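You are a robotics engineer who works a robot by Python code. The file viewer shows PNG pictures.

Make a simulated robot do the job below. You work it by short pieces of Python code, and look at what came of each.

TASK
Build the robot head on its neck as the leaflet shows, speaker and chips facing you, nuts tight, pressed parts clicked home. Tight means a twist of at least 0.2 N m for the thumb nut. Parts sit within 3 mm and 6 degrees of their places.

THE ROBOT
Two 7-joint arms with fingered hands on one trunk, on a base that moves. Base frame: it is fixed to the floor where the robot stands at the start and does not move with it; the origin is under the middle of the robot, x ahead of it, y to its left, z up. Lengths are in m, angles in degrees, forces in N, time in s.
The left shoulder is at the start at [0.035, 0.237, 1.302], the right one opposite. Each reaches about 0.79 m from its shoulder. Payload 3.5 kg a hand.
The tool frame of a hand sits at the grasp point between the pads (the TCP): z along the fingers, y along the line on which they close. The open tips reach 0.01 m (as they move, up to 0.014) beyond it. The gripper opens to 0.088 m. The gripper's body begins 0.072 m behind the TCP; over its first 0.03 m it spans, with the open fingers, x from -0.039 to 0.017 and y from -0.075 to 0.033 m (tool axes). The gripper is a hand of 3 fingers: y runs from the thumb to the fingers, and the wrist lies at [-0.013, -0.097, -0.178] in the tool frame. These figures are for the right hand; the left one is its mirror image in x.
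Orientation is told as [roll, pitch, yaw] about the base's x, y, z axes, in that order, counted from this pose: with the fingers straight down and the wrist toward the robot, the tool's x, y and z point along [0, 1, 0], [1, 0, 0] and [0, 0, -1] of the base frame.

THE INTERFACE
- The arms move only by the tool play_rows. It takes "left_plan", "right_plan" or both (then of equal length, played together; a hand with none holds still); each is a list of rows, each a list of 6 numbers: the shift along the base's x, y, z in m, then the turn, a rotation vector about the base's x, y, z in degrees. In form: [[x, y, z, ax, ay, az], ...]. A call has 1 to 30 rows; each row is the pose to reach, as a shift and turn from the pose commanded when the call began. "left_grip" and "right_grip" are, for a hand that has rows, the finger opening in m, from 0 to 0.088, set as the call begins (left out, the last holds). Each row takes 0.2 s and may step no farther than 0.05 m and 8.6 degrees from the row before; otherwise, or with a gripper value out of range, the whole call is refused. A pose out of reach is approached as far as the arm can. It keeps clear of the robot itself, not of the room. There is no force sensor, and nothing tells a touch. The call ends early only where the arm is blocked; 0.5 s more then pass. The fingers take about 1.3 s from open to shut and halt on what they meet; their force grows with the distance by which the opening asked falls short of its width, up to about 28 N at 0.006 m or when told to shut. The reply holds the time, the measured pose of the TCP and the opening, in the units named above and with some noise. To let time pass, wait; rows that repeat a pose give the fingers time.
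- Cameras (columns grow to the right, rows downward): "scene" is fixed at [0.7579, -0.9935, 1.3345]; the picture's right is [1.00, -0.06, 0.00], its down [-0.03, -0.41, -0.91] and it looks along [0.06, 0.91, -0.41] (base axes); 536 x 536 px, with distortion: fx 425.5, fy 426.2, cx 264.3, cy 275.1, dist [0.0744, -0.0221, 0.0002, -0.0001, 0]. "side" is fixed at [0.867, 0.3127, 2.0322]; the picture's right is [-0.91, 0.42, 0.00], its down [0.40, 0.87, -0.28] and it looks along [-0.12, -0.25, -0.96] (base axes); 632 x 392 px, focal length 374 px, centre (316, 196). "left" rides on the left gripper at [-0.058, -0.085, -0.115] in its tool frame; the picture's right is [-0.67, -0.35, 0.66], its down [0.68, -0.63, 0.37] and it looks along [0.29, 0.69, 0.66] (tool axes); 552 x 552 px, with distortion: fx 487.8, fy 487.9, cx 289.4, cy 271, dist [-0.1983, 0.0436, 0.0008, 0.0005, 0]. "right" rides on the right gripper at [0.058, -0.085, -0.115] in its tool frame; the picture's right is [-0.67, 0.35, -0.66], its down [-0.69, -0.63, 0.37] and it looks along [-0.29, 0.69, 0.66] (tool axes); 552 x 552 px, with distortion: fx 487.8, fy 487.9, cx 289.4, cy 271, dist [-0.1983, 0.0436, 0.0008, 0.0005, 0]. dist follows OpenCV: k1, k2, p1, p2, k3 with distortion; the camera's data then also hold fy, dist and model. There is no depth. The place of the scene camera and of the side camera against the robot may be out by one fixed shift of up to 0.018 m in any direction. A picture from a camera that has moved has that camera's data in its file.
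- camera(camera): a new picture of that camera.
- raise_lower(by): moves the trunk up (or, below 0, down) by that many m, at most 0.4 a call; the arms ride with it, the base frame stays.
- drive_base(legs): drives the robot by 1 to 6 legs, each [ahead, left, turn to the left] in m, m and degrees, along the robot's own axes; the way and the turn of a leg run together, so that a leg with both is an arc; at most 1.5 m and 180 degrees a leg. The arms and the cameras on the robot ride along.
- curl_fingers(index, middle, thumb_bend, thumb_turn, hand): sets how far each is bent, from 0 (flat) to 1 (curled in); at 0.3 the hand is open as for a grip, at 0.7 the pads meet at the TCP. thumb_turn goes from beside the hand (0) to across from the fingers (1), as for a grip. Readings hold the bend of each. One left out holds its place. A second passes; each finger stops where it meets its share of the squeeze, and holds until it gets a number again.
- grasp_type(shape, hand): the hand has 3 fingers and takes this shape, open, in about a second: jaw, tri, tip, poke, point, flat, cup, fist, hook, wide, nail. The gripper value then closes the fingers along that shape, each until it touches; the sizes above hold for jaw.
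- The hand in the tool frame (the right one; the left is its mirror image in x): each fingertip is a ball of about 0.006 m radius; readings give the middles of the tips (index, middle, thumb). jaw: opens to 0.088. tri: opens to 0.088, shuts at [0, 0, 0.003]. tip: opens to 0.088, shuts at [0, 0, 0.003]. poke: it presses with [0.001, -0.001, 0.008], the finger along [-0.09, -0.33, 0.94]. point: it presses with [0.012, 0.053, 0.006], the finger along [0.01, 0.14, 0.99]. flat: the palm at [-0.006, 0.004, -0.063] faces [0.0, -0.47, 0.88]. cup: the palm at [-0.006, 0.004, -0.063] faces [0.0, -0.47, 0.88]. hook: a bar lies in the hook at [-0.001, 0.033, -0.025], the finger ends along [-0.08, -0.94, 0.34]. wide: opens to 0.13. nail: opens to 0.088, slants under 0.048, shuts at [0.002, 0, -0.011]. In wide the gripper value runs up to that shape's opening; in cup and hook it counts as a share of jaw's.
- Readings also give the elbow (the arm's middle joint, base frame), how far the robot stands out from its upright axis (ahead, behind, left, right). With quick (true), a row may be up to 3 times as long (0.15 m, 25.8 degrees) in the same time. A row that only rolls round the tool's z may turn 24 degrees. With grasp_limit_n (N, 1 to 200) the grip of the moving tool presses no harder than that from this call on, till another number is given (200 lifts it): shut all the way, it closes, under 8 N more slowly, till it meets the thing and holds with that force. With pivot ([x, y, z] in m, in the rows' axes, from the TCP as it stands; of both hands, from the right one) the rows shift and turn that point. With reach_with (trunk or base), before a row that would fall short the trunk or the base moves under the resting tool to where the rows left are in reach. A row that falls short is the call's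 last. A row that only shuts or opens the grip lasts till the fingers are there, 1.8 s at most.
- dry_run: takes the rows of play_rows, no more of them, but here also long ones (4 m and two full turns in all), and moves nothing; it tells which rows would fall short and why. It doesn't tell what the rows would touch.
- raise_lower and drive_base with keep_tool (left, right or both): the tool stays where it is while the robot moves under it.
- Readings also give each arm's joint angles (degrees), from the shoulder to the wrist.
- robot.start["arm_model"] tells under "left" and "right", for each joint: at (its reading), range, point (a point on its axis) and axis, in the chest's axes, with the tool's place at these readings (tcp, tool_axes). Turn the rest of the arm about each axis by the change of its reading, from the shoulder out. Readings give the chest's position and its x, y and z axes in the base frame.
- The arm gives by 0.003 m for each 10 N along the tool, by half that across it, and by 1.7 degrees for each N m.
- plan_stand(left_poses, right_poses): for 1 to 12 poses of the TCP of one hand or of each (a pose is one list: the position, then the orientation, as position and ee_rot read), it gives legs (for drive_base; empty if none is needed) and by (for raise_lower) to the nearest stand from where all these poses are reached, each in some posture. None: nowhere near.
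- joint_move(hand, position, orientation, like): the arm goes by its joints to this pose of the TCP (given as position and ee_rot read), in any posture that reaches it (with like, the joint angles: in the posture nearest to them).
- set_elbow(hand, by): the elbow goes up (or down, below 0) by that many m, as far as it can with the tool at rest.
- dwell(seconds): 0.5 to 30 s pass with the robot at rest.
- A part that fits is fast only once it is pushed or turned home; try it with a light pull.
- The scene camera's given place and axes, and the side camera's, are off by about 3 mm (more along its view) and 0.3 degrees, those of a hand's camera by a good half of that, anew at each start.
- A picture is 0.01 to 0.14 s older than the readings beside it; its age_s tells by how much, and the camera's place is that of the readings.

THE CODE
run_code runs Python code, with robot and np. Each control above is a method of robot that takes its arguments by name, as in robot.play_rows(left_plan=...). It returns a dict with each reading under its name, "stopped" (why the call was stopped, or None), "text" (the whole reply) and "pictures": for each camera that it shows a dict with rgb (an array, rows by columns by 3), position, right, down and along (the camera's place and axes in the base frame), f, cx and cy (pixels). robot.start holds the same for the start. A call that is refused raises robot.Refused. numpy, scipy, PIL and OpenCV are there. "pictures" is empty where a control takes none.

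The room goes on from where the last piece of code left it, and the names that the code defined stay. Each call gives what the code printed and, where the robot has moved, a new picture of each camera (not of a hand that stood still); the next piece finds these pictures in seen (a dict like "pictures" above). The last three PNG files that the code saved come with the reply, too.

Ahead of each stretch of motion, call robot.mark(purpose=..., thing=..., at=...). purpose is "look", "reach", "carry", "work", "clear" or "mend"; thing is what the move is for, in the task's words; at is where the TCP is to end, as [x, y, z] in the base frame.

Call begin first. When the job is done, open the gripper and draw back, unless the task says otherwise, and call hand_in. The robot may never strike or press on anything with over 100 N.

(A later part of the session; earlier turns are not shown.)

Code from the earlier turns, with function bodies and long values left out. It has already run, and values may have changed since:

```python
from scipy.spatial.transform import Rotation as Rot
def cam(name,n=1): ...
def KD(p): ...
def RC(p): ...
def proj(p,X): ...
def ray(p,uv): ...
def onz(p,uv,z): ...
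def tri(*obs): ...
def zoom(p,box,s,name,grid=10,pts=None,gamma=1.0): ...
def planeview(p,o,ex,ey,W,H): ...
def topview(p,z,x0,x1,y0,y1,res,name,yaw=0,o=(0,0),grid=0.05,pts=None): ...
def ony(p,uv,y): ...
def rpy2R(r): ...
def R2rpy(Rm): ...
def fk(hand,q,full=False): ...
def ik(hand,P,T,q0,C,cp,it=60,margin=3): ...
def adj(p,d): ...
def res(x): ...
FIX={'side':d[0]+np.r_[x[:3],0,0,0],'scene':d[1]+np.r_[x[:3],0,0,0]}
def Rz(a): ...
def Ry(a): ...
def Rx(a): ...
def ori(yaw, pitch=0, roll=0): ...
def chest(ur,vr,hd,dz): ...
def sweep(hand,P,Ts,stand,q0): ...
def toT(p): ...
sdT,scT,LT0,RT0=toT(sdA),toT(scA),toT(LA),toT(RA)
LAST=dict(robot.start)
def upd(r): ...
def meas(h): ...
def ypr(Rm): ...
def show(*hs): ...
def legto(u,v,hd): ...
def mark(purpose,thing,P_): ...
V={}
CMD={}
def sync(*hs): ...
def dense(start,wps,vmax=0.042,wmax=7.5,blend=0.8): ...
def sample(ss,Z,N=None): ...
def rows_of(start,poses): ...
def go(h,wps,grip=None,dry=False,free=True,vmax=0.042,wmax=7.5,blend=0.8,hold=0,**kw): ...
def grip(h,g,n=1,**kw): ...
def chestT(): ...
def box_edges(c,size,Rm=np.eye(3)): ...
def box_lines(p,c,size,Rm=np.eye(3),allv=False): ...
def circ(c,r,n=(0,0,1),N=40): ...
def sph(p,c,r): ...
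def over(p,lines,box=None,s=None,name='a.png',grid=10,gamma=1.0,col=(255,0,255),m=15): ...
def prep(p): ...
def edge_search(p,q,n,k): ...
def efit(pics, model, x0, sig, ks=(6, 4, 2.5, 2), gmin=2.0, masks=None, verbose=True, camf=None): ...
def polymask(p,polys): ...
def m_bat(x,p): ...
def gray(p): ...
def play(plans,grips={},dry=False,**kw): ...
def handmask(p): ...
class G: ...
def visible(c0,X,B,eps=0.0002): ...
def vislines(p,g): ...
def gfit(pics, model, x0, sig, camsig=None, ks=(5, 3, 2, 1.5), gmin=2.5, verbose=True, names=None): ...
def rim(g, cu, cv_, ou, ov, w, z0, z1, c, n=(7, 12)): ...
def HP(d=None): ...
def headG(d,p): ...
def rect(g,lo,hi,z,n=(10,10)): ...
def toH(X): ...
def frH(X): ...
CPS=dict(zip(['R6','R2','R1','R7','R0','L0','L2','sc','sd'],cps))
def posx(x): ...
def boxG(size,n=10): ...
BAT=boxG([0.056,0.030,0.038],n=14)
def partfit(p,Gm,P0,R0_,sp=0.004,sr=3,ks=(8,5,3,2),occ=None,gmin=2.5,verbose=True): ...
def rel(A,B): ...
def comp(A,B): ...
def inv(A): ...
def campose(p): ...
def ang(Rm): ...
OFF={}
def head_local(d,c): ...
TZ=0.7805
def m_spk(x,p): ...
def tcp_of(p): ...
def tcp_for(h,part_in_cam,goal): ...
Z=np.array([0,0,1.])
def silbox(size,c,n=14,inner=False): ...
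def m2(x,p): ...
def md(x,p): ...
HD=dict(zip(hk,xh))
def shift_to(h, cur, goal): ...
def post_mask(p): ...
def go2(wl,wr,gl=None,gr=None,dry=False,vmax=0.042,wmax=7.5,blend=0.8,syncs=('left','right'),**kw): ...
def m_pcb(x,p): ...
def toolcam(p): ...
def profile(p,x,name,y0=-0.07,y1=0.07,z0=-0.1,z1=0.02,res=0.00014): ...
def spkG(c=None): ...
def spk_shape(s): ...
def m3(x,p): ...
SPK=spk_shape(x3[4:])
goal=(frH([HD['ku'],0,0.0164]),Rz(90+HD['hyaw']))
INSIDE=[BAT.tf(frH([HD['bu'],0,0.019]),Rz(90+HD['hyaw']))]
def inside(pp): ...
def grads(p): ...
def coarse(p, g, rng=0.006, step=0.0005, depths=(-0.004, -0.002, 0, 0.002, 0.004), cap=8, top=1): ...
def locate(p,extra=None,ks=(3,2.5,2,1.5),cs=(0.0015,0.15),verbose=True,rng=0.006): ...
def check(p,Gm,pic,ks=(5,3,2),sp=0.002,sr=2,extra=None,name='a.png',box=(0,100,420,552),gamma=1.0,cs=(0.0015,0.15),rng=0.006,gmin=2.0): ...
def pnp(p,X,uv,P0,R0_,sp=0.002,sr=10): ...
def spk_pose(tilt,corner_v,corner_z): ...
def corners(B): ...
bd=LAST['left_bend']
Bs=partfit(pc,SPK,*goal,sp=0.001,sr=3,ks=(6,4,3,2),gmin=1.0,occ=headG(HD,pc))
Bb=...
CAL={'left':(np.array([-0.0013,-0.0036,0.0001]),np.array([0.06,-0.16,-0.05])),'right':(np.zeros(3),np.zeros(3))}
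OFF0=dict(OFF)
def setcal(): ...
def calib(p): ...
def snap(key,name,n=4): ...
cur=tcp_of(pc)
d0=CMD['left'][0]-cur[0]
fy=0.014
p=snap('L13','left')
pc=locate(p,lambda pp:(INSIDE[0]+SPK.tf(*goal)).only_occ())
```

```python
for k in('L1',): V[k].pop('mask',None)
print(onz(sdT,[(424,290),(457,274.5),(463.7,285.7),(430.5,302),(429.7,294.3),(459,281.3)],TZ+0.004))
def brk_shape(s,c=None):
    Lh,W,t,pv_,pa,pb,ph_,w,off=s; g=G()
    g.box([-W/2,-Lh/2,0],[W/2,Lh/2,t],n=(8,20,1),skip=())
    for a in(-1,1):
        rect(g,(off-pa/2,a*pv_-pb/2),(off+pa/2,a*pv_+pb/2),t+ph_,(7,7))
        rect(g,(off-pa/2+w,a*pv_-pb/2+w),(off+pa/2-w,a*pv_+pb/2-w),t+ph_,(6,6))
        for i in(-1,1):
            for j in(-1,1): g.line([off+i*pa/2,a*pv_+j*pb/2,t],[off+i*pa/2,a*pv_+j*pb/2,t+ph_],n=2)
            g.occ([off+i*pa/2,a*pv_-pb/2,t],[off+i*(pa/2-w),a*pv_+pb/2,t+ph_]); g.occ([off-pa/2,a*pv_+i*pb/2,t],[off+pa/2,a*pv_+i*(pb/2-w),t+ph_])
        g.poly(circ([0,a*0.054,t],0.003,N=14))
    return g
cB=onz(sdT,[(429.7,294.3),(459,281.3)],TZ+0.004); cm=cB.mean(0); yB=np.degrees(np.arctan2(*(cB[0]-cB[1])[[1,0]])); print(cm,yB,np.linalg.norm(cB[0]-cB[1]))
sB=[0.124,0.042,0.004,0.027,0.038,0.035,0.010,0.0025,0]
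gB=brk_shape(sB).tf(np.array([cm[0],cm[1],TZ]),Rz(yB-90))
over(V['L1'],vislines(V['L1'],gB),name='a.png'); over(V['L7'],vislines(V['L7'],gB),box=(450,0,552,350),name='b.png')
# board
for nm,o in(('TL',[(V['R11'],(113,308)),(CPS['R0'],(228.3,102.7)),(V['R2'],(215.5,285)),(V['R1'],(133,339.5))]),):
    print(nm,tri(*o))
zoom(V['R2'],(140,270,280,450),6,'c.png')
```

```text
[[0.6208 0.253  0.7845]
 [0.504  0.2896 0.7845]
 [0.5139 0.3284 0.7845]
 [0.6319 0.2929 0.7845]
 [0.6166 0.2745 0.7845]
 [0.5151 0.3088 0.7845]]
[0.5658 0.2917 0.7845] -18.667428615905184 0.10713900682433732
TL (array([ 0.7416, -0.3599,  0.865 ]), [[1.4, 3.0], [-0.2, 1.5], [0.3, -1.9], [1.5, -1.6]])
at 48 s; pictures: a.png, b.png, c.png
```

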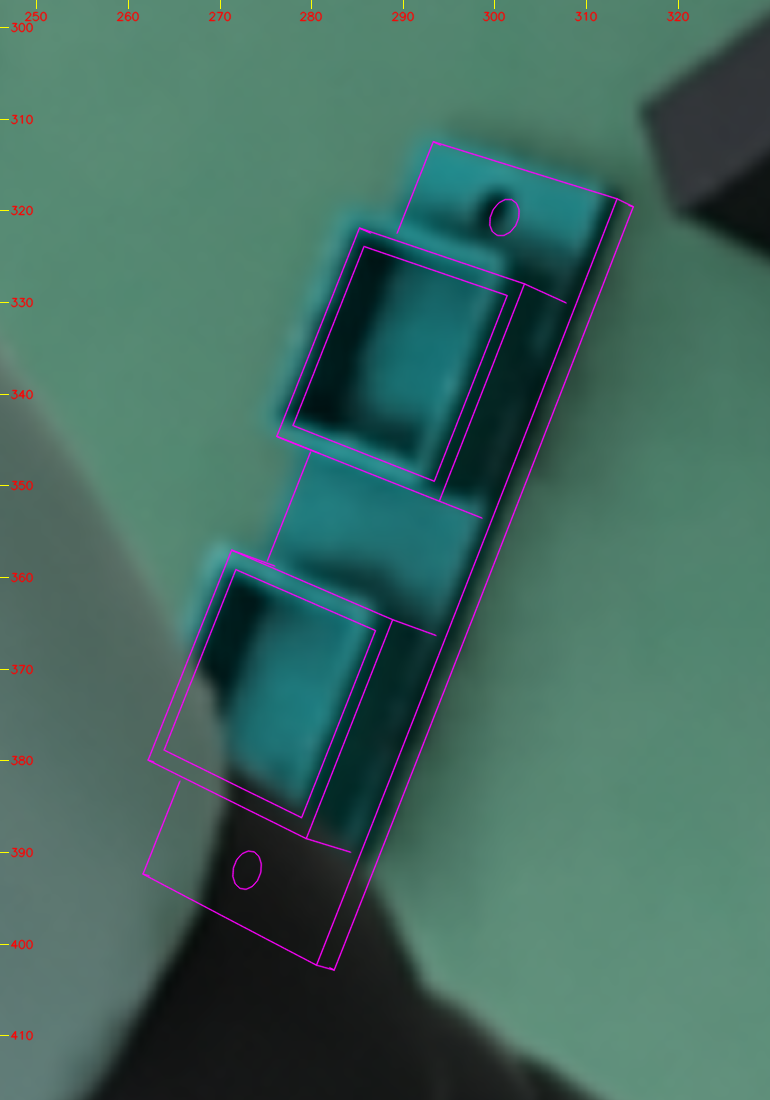

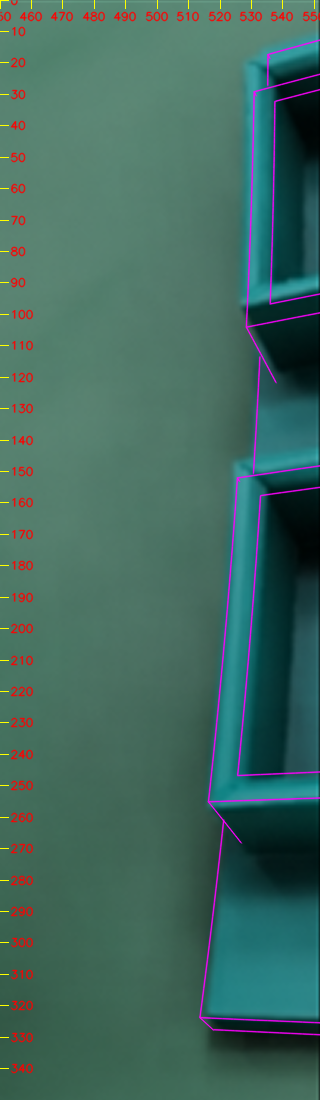

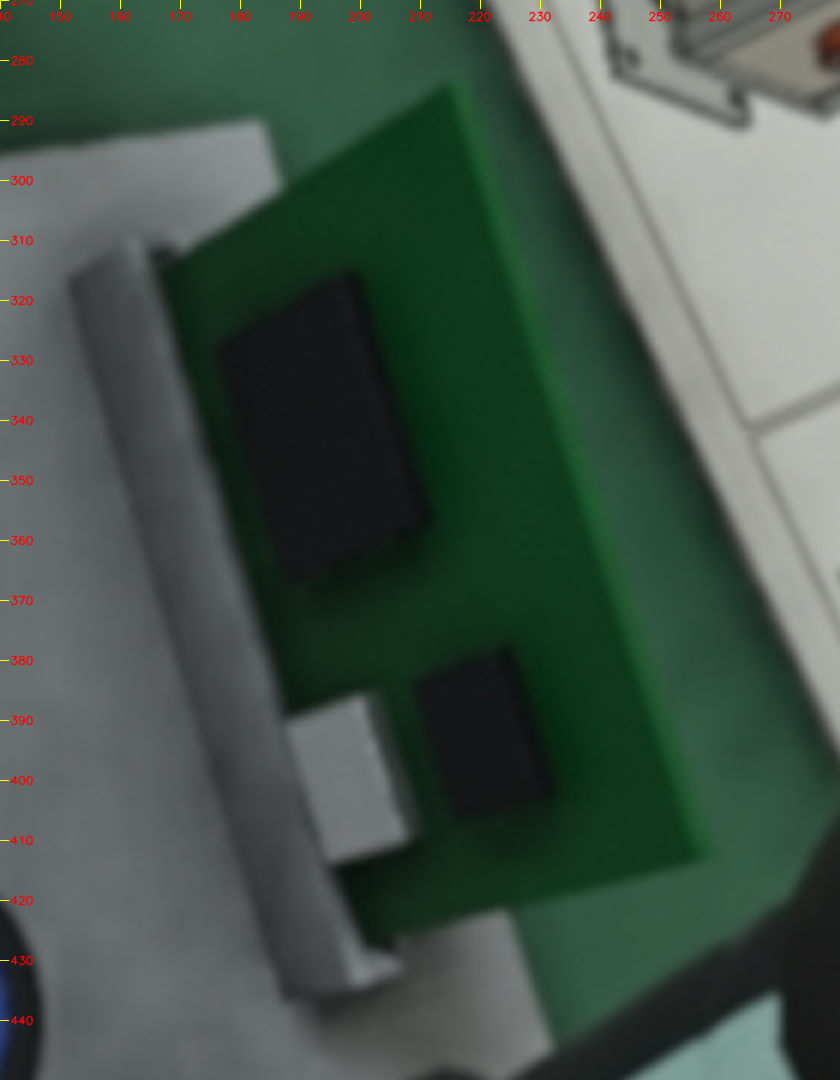

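```python
p=CPS['R0']
def onplane(p,uv,P0,n):
    d=ray(p,uv); t=((np.array(P0)-p['position'])@n)/(d@n); return p['position']+d*t[:,None]
print(onplane(p,[(228.3,102.7),(279,141.5),(224.5,121),(241.7,134),(228.7,146.3),(211.7,133),(254.5,138.3),(263.5,145.5),(255.7,152.5),(246.3,145),(241.3,149),(251,157),(243.5,163.5),(234,156),(200.5,131.5)],[0.7445,0,0],np.array([1.,0,0])))
def pcb_shape(s,c=None):
    # origin: middle of the top edge; x through the board (chips at -x), y to the left
    W,Hh,t,c1y,c1z,c1s,c1t,c2y,c2z,c2s,c3y,c3z,c3w,c3h,c3t=s; g=G()
    g.line([-t/2,-W/2,0],[-t/2,W/2,0],n=16)
    for a in(-1,1): g.line([(-t/2 if c is None or c[1]*a<W/2 else t/2),a*W/2,0],[(-t/2 if c is None or c[1]*a<W/2 else t/2),a*W/2,-Hh],n=16)
    g.line([-t/2,-W/2,-Hh],[-t/2,W/2,-Hh],n=16); g.occ([-t/2,-W/2,-Hh],[t/2,W/2,0])
    for y_,z_,w_,h_,t_ in((c1y,c1z,c1s,c1s,c1t),(c2y,c2z,c2s,c2s,c1t),(c3y,c3z,c3w,c3h,c3t)):
        cen=np.array([-t/2-t_/2,y_,z_]); b=silbox([t_,w_,h_],(c if c is not None else np.array([-1,0,1.]))-cen,n=7); g=g+b.tf(cen,np.eye(3))
    return g
HOLD=G().occ([0.741,-0.443,0.78],[0.751,-0.354,0.7975])
def m_pcb(x,p):
    P_=np.array(x[:3]); R_=Rz(x[3])@Ry(x[4]); return pcb_shape(x[5:],(p['position']-P_)@R_).tf(P_,R_)+HOLD
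x0=[0.746,-0.3985,0.8635,0,0, 0.08,0.078,0.0016, 0.013,-0.037,0.028,0.003, -0.022,-0.028,0.015, -0.024,-0.053,0.016,0.013,0.005]
for nm,p in(('a.png',V['R11']),('b.png',V['R2']),('c.png',CPS['R0'])): over(p,vislines(p,m_pcb(x0,p)),name=nm)
```

```text
[[ 0.7445 -0.3595  0.8648]
 [ 0.7445 -0.4384  0.8651]
 [ 0.7445 -0.3721  0.8396]
 [ 0.7445 -0.3991  0.8394]
 [ 0.7445 -0.3994  0.8111]
 [ 0.7445 -0.3716  0.8124]
 [ 0.7445 -0.4143  0.8461]
 [ 0.7445 -0.4293  0.8456]
 [ 0.7445 -0.4297  0.8292]
 [ 0.7445 -0.4138  0.8298]
 [ 0.7445 -0.4134  0.8198]
 [ 0.7445 -0.4302  0.8186]
 [ 0.7445 -0.4304  0.8023]
 [ 0.7445 -0.4139  0.8031]
 [ 0.7445 -0.36    0.8037]]
at 48 s; pictures: a.png, b.png, c.png
```

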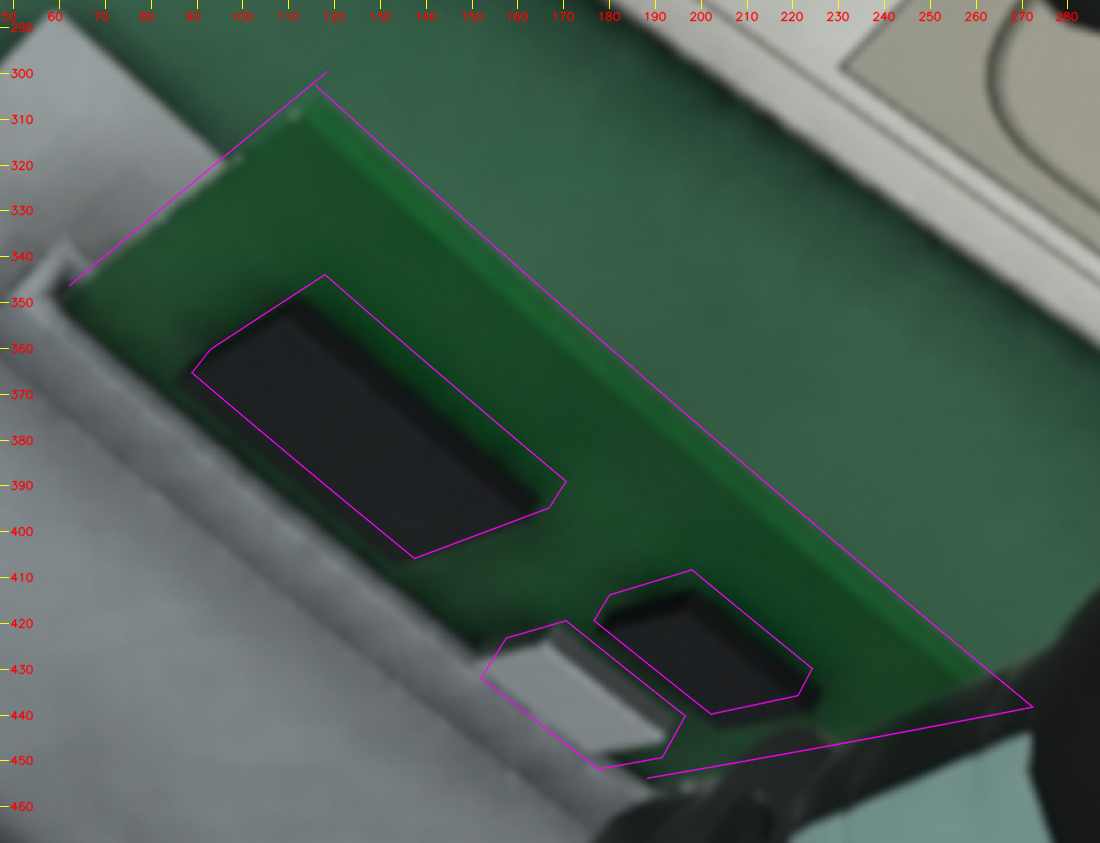

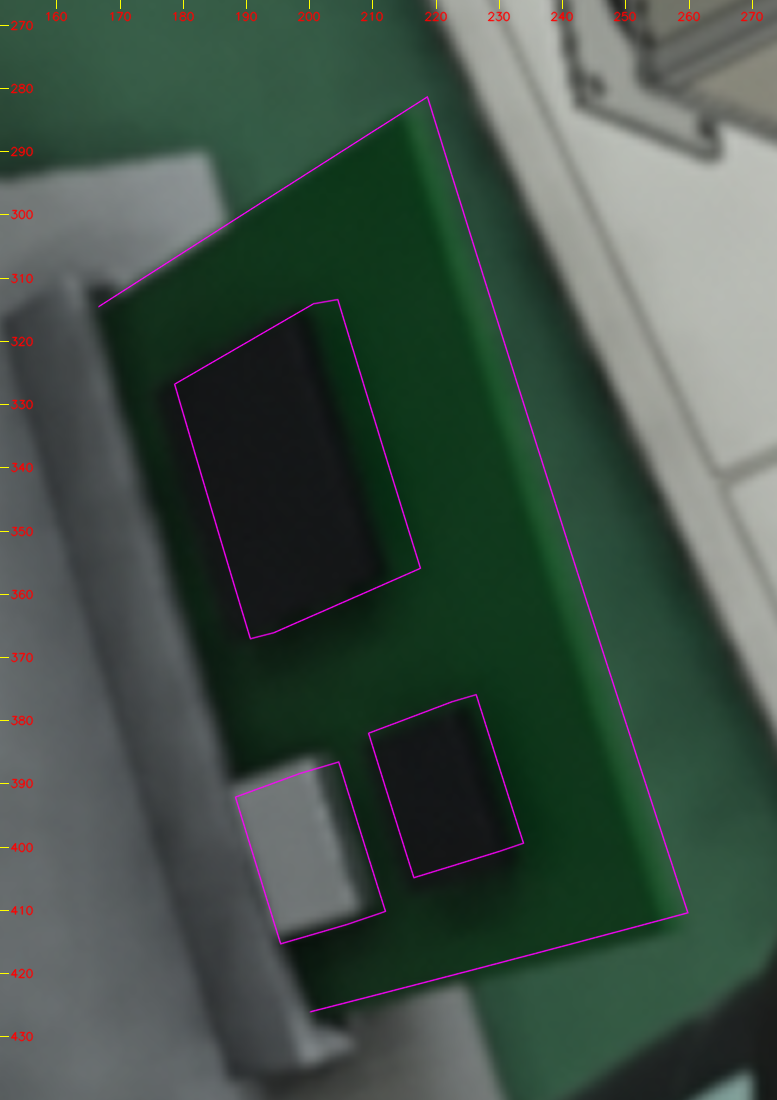

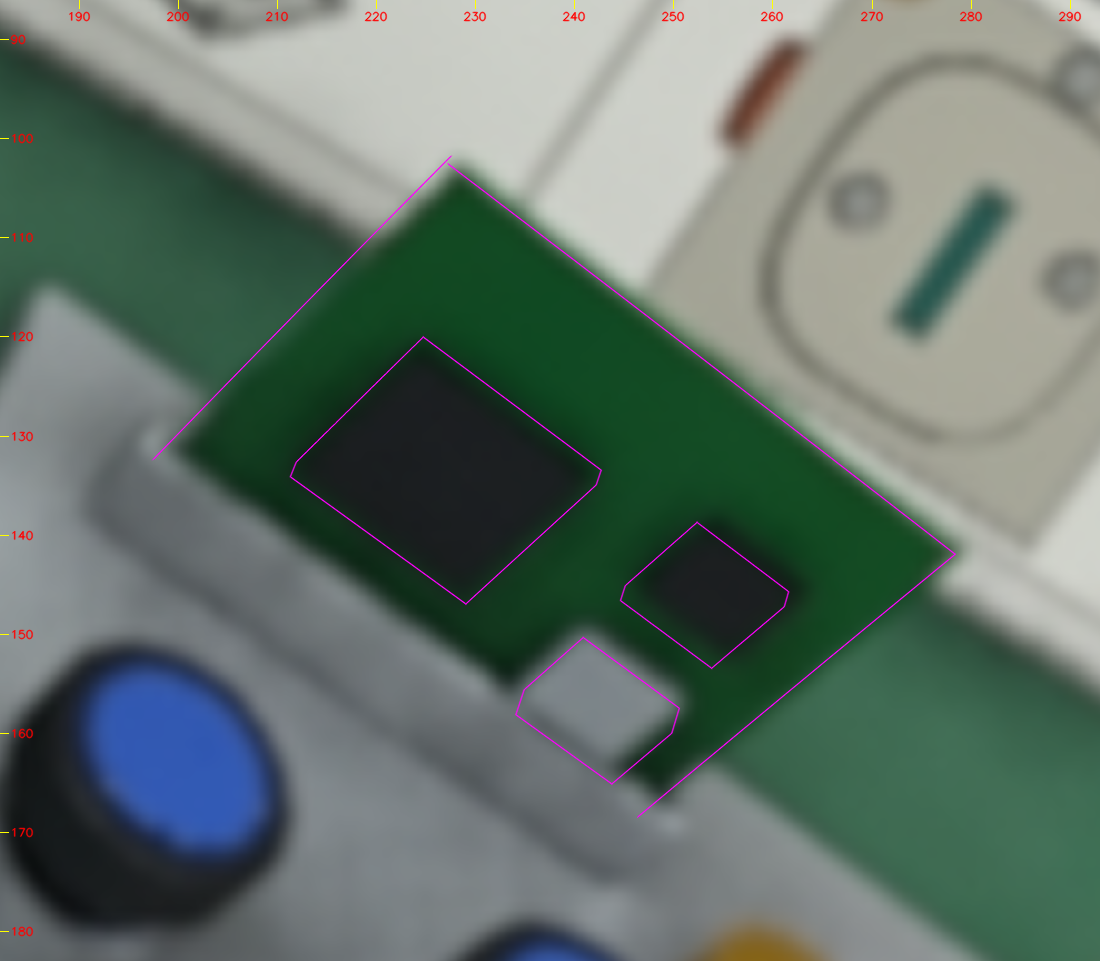

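```python
x0=[0.7440,-0.3990,0.8635,0,0, 0.079,0.078,0.002, 0.013,-0.038,0.027,0.002, -0.023,-0.027,0.015, -0.023,-0.053,0.016,0.014,0.004]
sg=[.002,.002,.002,1,1, .002,0,0, .002,.002,.002,.001, .002,.002,.002, .002,.002,.002,.002,.002]
xq,cq=gfit([V['R11'],V['R2'],V['R1'],CPS['R0'],scT],m_pcb,x0,sg,camsig=[(0.001,0.15)]*3+[(0.0006,0.1)]*2,ks=(4,3,2,1.5),gmin=1.5)
over(cq[0],vislines(cq[0],m_pcb(xq,cq[0])),name='b.png')
Pg=np.array([xq[0]+0.0005,xq[1]+0.001,xq[2]-0.009])
mark('reach','circuit board',Pg)
sync('right'); P_=CMD['left'][0]
go2([(P_+[0,0,0.02],None,0.02),([P_[0]-0.01,P_[1],1.01],ori(0)),([0.59,0.10,1.0],ori(-12)),([cm[0],cm[1],0.93],ori(yB)),([cm[0],cm[1],0.84],ori(yB))],
    [(Pg+0.03*Z,ori(0)),(Pg,ori(0))],gl=0.032,gr=0.028,syncs=(),blend=0.6)
p=snap('R12','right'); P_,R_=p['tcp']; over(p,vislines(p,m_pcb(xq,p))+[sph(p,P_+R_@t,0.006) for t in p['tips']],name='a.png')
p=snap('L14','left'); over(p,vislines(p,gB),name='c.png')
```

```text
fit [ 0.7438 -0.3994  0.8645  0.2758 -0.3428  0.0793  0.078   0.002   0.014  -0.0377  0.0278  0.0023 -0.0221 -0.0258  0.0158 -0.0219 -0.0516  0.0166
  0.0127  0.0029] sd [0.0007 0.0006 0.0008 0.137  0.2561 0.0002 0.     0.     0.0001 0.0002 0.0001 0.0001 0.0001 0.0002 0.0001 0.0001 0.0003 0.0001 0.0003 0.0002]
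[(114, 0.16), (167, 0.15), (149, 0.13), (170, 0.16), (153, 0.31)]
  cam 0 [ 1.  -0.6  0.6] [-0.07  0.21 -0.01]
  cam 1 [ 0.5  0.4 -0.2] [-0.05 -0.19  0.03]
  cam 2 [ 0.5  0.2 -1.3] [-0.06 -0.17  0.04]
  cam 3 [-0.4 -0.1  0.1] [ 0.01  0.06 -0.06]
  cam 4 [-0.3  0.1  0.1] [0.08 0.07 0.13]
20 rows
left [0.565  0.2906 0.8394] ypr [-18.7   0.    0.1] open 0.0318 q [45.2, 105.9, -84.5, 109.5, 126.6, -6.2, -35.1] elb [0.286 0.345 1.234]
right [ 0.746  -0.3958  0.8565] ypr [0.2 0.2 0. ] open 0.0276 q [32.4, 30.4, -18.2, 102.4, 50.0, -98.8, 62.0] elb [ 0.413 -0.55   0.944]
t 52.9 base [ 0.1955 -0.1847] 0.6 chest [ 0.2037 -0.1838  1.1694]
at 53 s; pictures: scene, right, left, side, b.png, a.png, c.png
```

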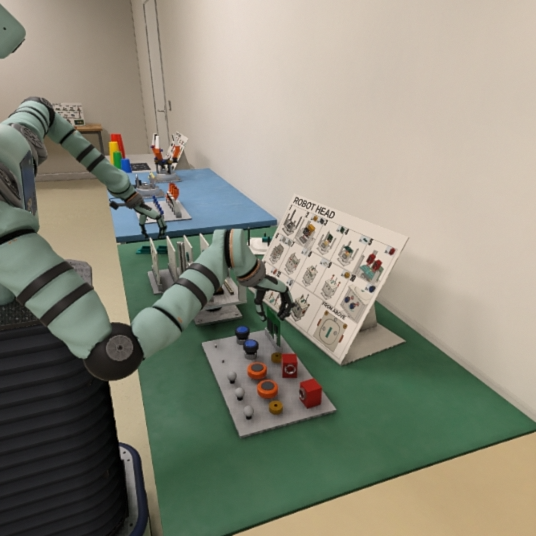

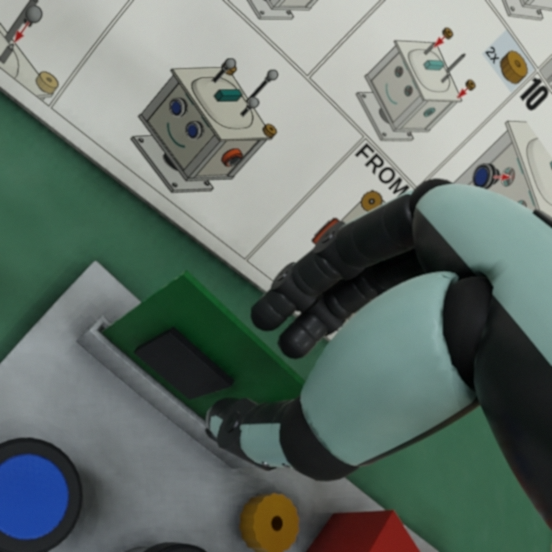

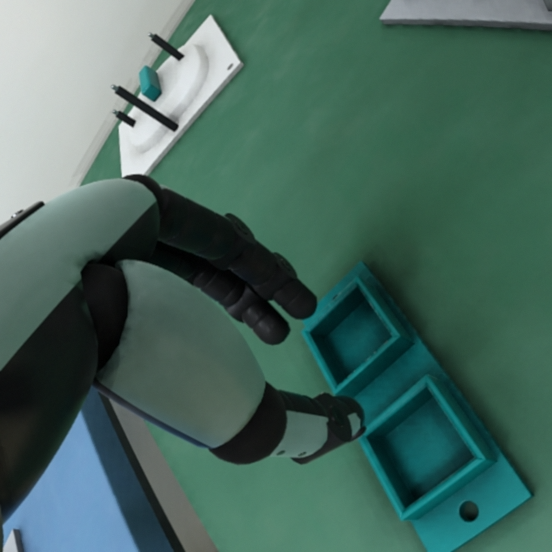

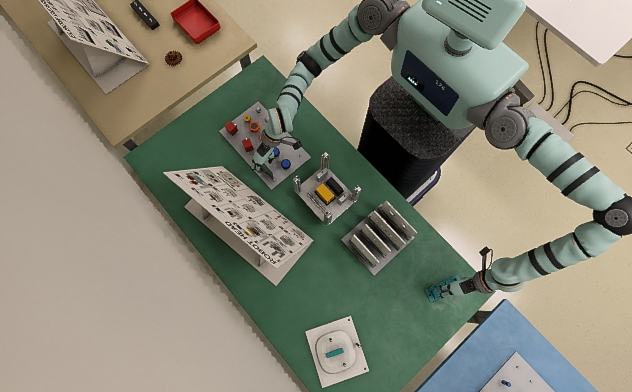

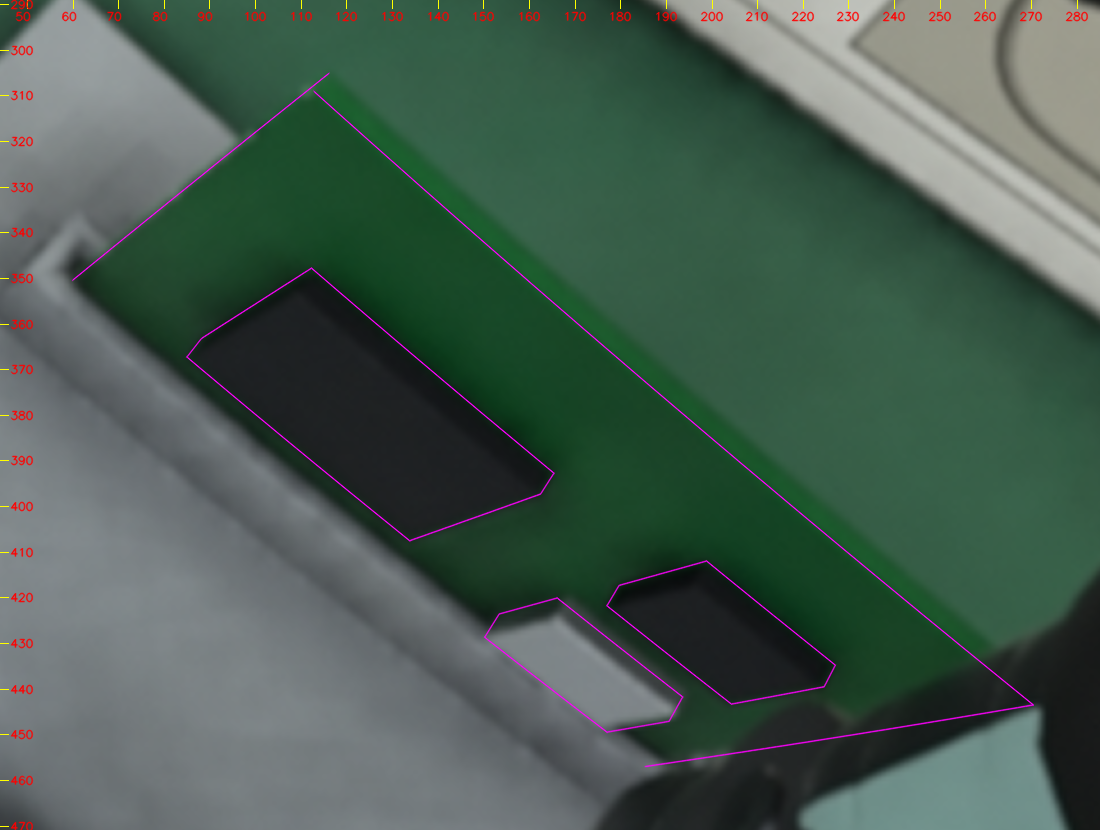

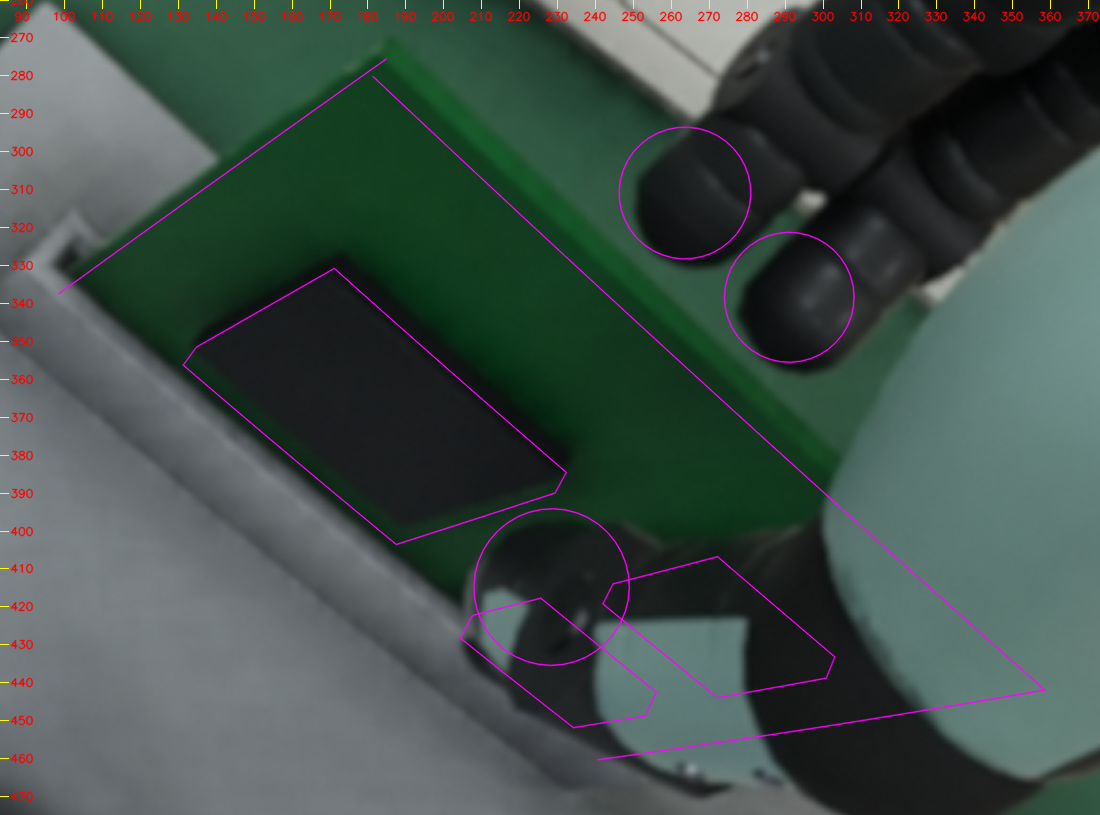

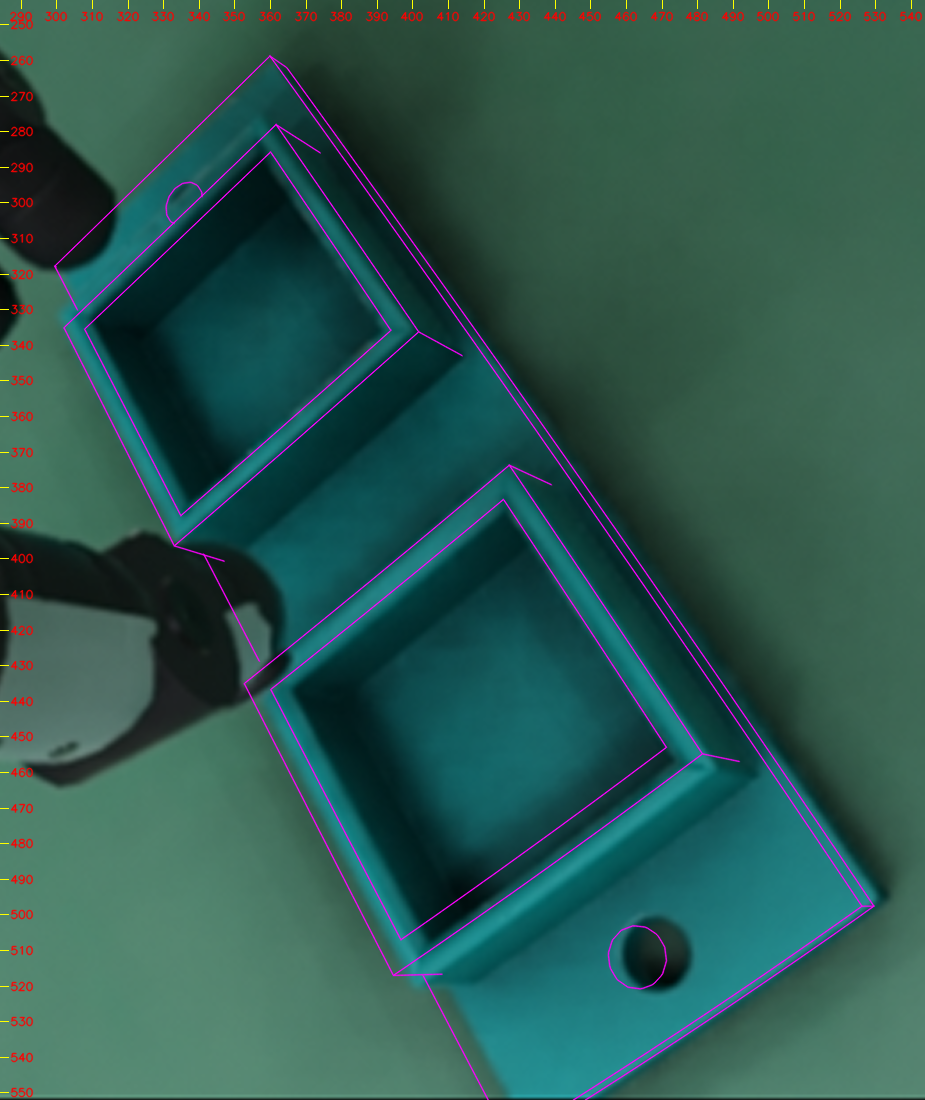

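```python
def PCB(c): return pcb_shape(xq[5:],c)
p=V['R12']; B=partfit(p,PCB,np.array(xq[:3])+[0.0015,0,0],Rz(xq[3])@Ry(xq[4]),sp=0.002,sr=0.5,ks=(6,4,3,2),occ=HOLD,gmin=1.5); pic=rel(campose(p),B); print('pcb in tool',comp(OFF['right'],pic)[0])
grip('right',0.0,n=2,grasp_limit_n=200)
p=snap('R13','right'); B=partfit(p,PCB,*comp(campose(p),pic),sp=0.002,sr=2,ks=(6,4,3,2),occ=HOLD,gmin=1.5); pic=rel(campose(p),B); print('pcb in tool',comp(OFF['right'],pic)[0],ang(B[1]))
over(p,vislines(p,PCB((p['position']-B[0])@B[1]).tf(*B)),name='a.png')
def brk_shape(s,c=None):
    Lh,W,t,pv_,pa,pb,ph_,w,off,hr,hv_=s; g=G()
    rect(g,(-W/2,-Lh/2),(W/2,Lh/2),t,(10,26)); g.occ([-W/2,-Lh/2,0],[W/2,Lh/2,t])
    for a in(-1,1):
        rect(g,(off-pa/2,a*pv_-pb/2),(off+pa/2,a*pv_+pb/2),t+ph_,(8,8))
        for i in(-1,1):
            g.occ([off+i*pa/2,a*pv_-pb/2,t],[off+i*(pa/2-w),a*pv_+pb/2,t+ph_]); g.occ([off-pa/2,a*pv_+i*pb/2,t],[off+pa/2,a*pv_+i*(pb/2-w),t+ph_])
            g.line([off-pa/2,a*pv_+i*pb/2,t],[off+pa/2,a*pv_+i*pb/2,t],n=8)
        g.poly(circ([0,a*hv_,t],hr,N=24))
    return g
def m_brk(x,p): return brk_shape(x[3:]).tf(np.array([x[0],x[1],TZ]),Rz(x[2]))
xk,ck=gfit([V['L14'],V['L7'],V['L5'],V['L1']],m_brk,[cm[0],cm[1]-0.0005,yB-90+0.5,0.124,0.042,0.004,0.027,0.036,0.036,0.012,0.0025,0,0.0033,0.054],[.002,.002,1,.002,.002,.0005,.001,.002,.002,.002,0,.001,.0005,0],camsig=[(0.001,0.12)]*4,ks=(6,4,3,2,1.5),gmin=1.5)
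over(ck[0],vislines(ck[0],m_brk(xk,None)),name='b.png',gamma=0.7)
```

```text
fit [-0.0005  0.0007  0.0011  0.1379 -0.1335  0.1351] sd [0.0002 0.0001 0.0003 0.138  0.1522 0.2362]
[(59, 0.14)]
pcb in tool [-0.0018 -0.0008 -0.0073]
right open 0.0002 at [ 0.7453 -0.3957  0.856 ] ypr [0.  0.  0.1] tips [[0.0063, 0.0026, 0.0027], [-0.009, 0.0024, 0.0031], [0.0001, -0.0058, 0.0019]] t 54.8
fit [-0.0014 -0.0001  0.0014  0.6652  0.8334  0.8456] sd [0.0003 0.0001 0.0004 0.125  0.1826 0.1986]
[(63, 0.18)]
pcb in tool [-0.0019 -0.0022 -0.0087] [1.1  0.36 0.94]
fit [   0.5661    0.291  -107.847     0.1237    0.0415    0.004     0.0264    0.0366    0.0333    0.0116    0.0025   -0.0002    0.0034    0.054 ] sd [0.0006 0.0006 0.0818 0.0002 0.0001 0.0004 0.     0.0001 0.0001 0.0001 0.     0.0001 0.     0.    ]
[(141, 0.13), (29, 0.28), (18, 0.21), (105, 0.22)]
  cam 0 [1.  0.  0.1] [ 0.04 -0.08 -0.04]
  cam 1 [-0.4  0.3 -0.3] [-0.02  0.04  0.03]
  cam 2 [-0.4  0.2  0.1] [0.01 0.03 0.02]
  cam 3 [-0.3 -0.6 -0.1] [-0.07  0.07 -0.02]
at 55 s; pictures: scene, right, side, a.png, b.png
```

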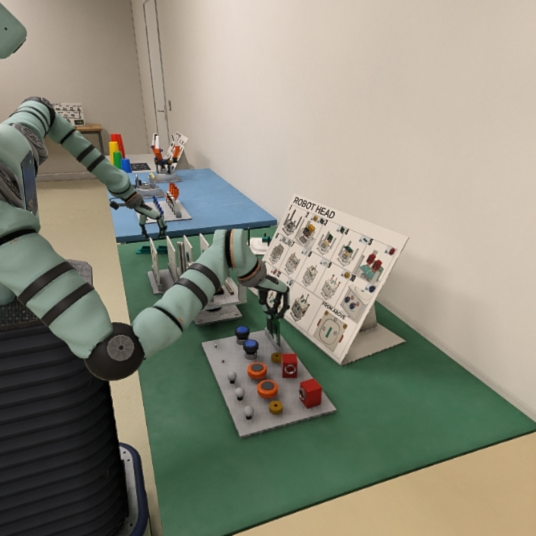

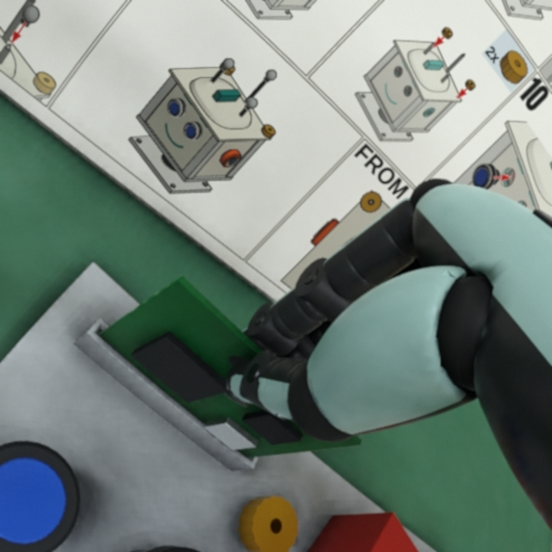

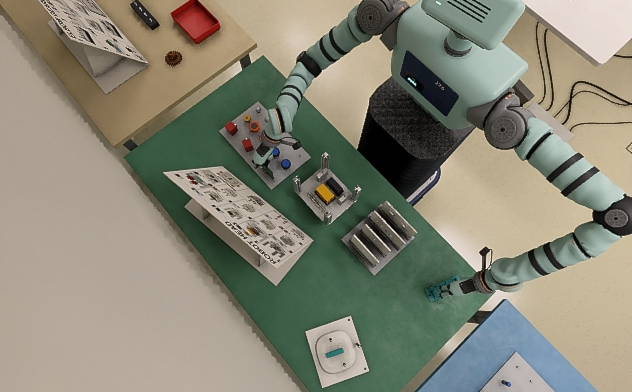

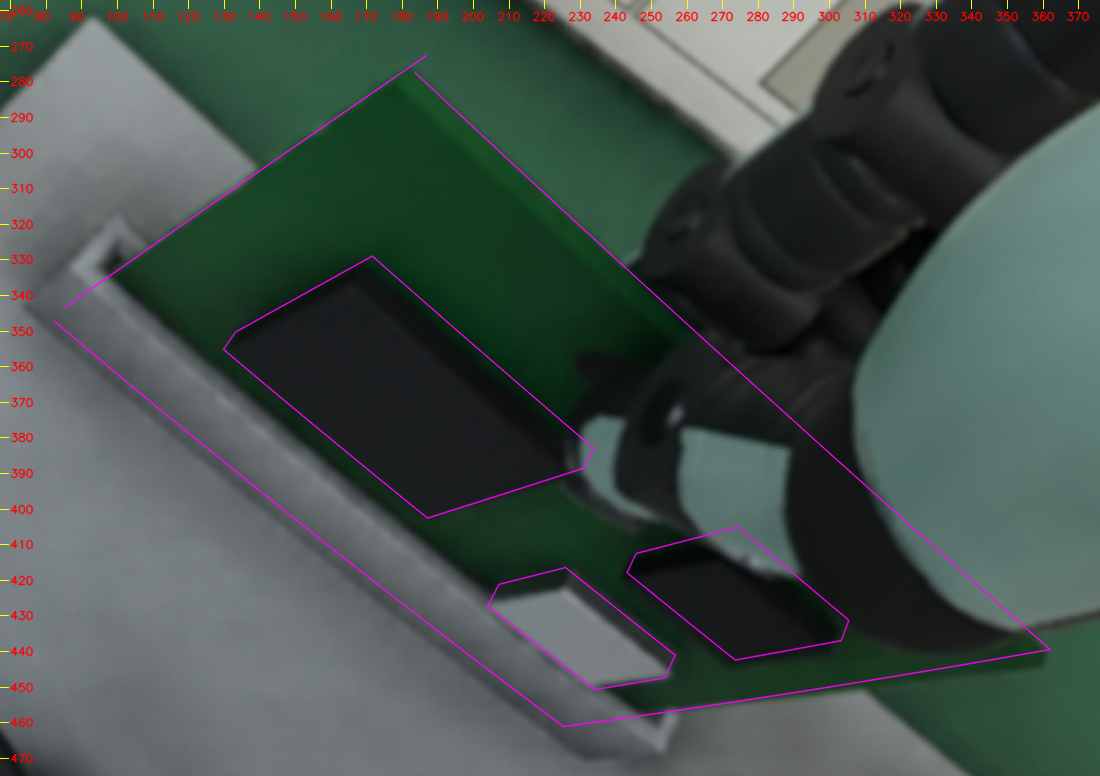

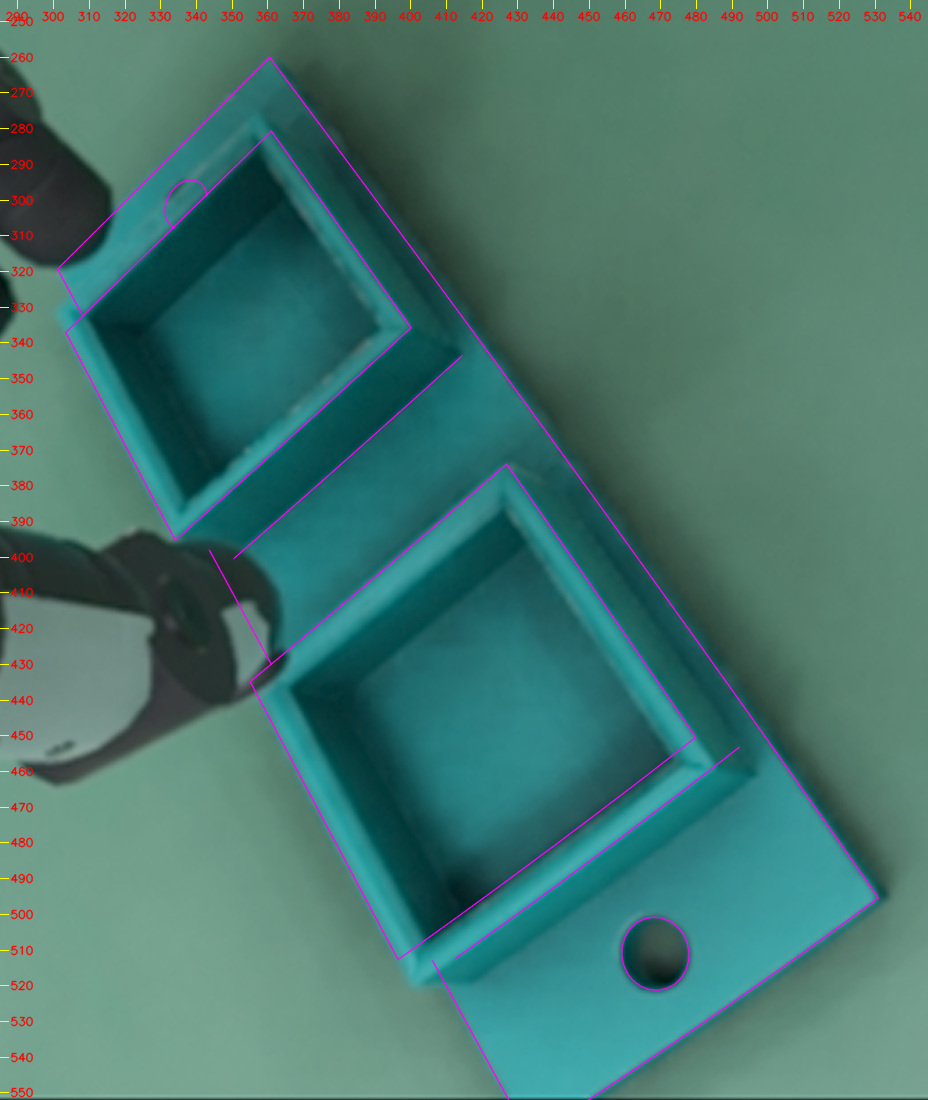

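```python
def partfit(p,Gm,P0,R0_,sp=0.004,sr=3,ks=(4,3,2,1.5),occ=None,gmin=2.0,verbose=True,rng=0.003):
    def mk(P_,R_,pp):
        g=(Gm((pp['position']-P_)@R_) if callable(Gm) else Gm).tf(P_,R_)
        return g+occ.only_occ() if occ else g
    if rng: t,s=coarse(p,mk(P0,R0_,p),rng=rng,step=0.0003,depths=(0,),cap=5); P0=P0+t
    def md(x,pp): return mk(P0+x[:3],posx(x)[1]@R0_,pp)
    sg=np.r_[np.broadcast_to(sp,3),np.broadcast_to(sr,3)]
    x,_=gfit([p],md,np.zeros(6),sg,ks=ks,gmin=gmin,verbose=verbose)
    return P0+x[:3],posx(x)[1]@R0_
x0=xk.copy(); x0[6]=0.028; x0[8]=0.0366
xk,ck=gfit([V['L14'],V['L7'],V['L5'],V['L1']],m_brk,x0,[.002,.002,1,.002,.002,.0005,.0005,.001,.0005,.002,0,.001,.0005,0],camsig=[(0.001,0.12)]*4,ks=(2.5,2,1.5),gmin=1.5)
over(ck[0],vislines(ck[0],m_brk(xk,None)),name='b.png',gamma=0.7)
BRK=brk_shape(xk[3:]); Bk=(np.array([xk[0],xk[1],TZ]),Rz(xk[2]))
cur=tcp_of(ck[0]); print(cur[0],CMD['left'][0],meas('left')[0])
Rg=ori(xk[2]+90); Pg=Bk[0]+0.0150*Z-Rg[:,0]*0.0015+Rg[:,1]*0.0005
mark('reach','bracket',Pg)
d0=CMD['left'][0]-cur[0]
go('left',[(Pg+d0+0.02*Z,Rg,0.025),(Pg+d0,None,0.012)],free=False,blend=0.3)
p=snap('L15','left'); B=partfit(p,BRK,*Bk,sp=0.001,sr=0.3); print('brk in tool',comp(OFF['left'],rel(campose(p),B))[0])
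over(p,vislines(p,BRK.tf(*B)),name='a.png',gamma=0.7)
```

```text
fit [   0.5669    0.2911 -107.9149    0.1218    0.0419    0.0038    0.0285    0.0367    0.0355    0.0122    0.0025   -0.        0.0031    0.054 ] sd [0.0006 0.0006 0.0845 0.0003 0.0002 0.0004 0.0001 0.0001 0.0001 0.0001 0.     0.0001 0.0001 0.    ]
[(115, 0.23), (28, 0.16), (16, 0.22), (102, 0.33)]
  cam 0 [0.3 0.4 0.9] [ 0.04 -0.05 -0.07]
  cam 1 [ 0.5  0.1 -0.4] [0.01 0.02 0.07]
  cam 2 [-0.5  0.3  0.1] [0.02 0.03 0.02]
  cam 3 [-0.5 -0.7  0.2] [-0.06  0.06  0.01]
[0.5658 0.2912 0.8407] [0.5658 0.2917 0.84  ] [0.5655 0.2904 0.839 ]
left 5 rows; at [0.566  0.288  0.7947] ypr [-18.1   0.2   0. ] err mm [-1.  -2.  -0.1] open 0.0318 t 56.2
fit [ 0.0002  0.0001 -0.0005 -0.3244 -0.1086 -0.1653] sd [0.0001 0.0001 0.0002 0.1821 0.1324 0.0757]
[(82, 0.29)]
brk in tool [ 0.0018 -0.0019  0.0168]
at 56 s; pictures: scene, left, side, b.png, a.png
```

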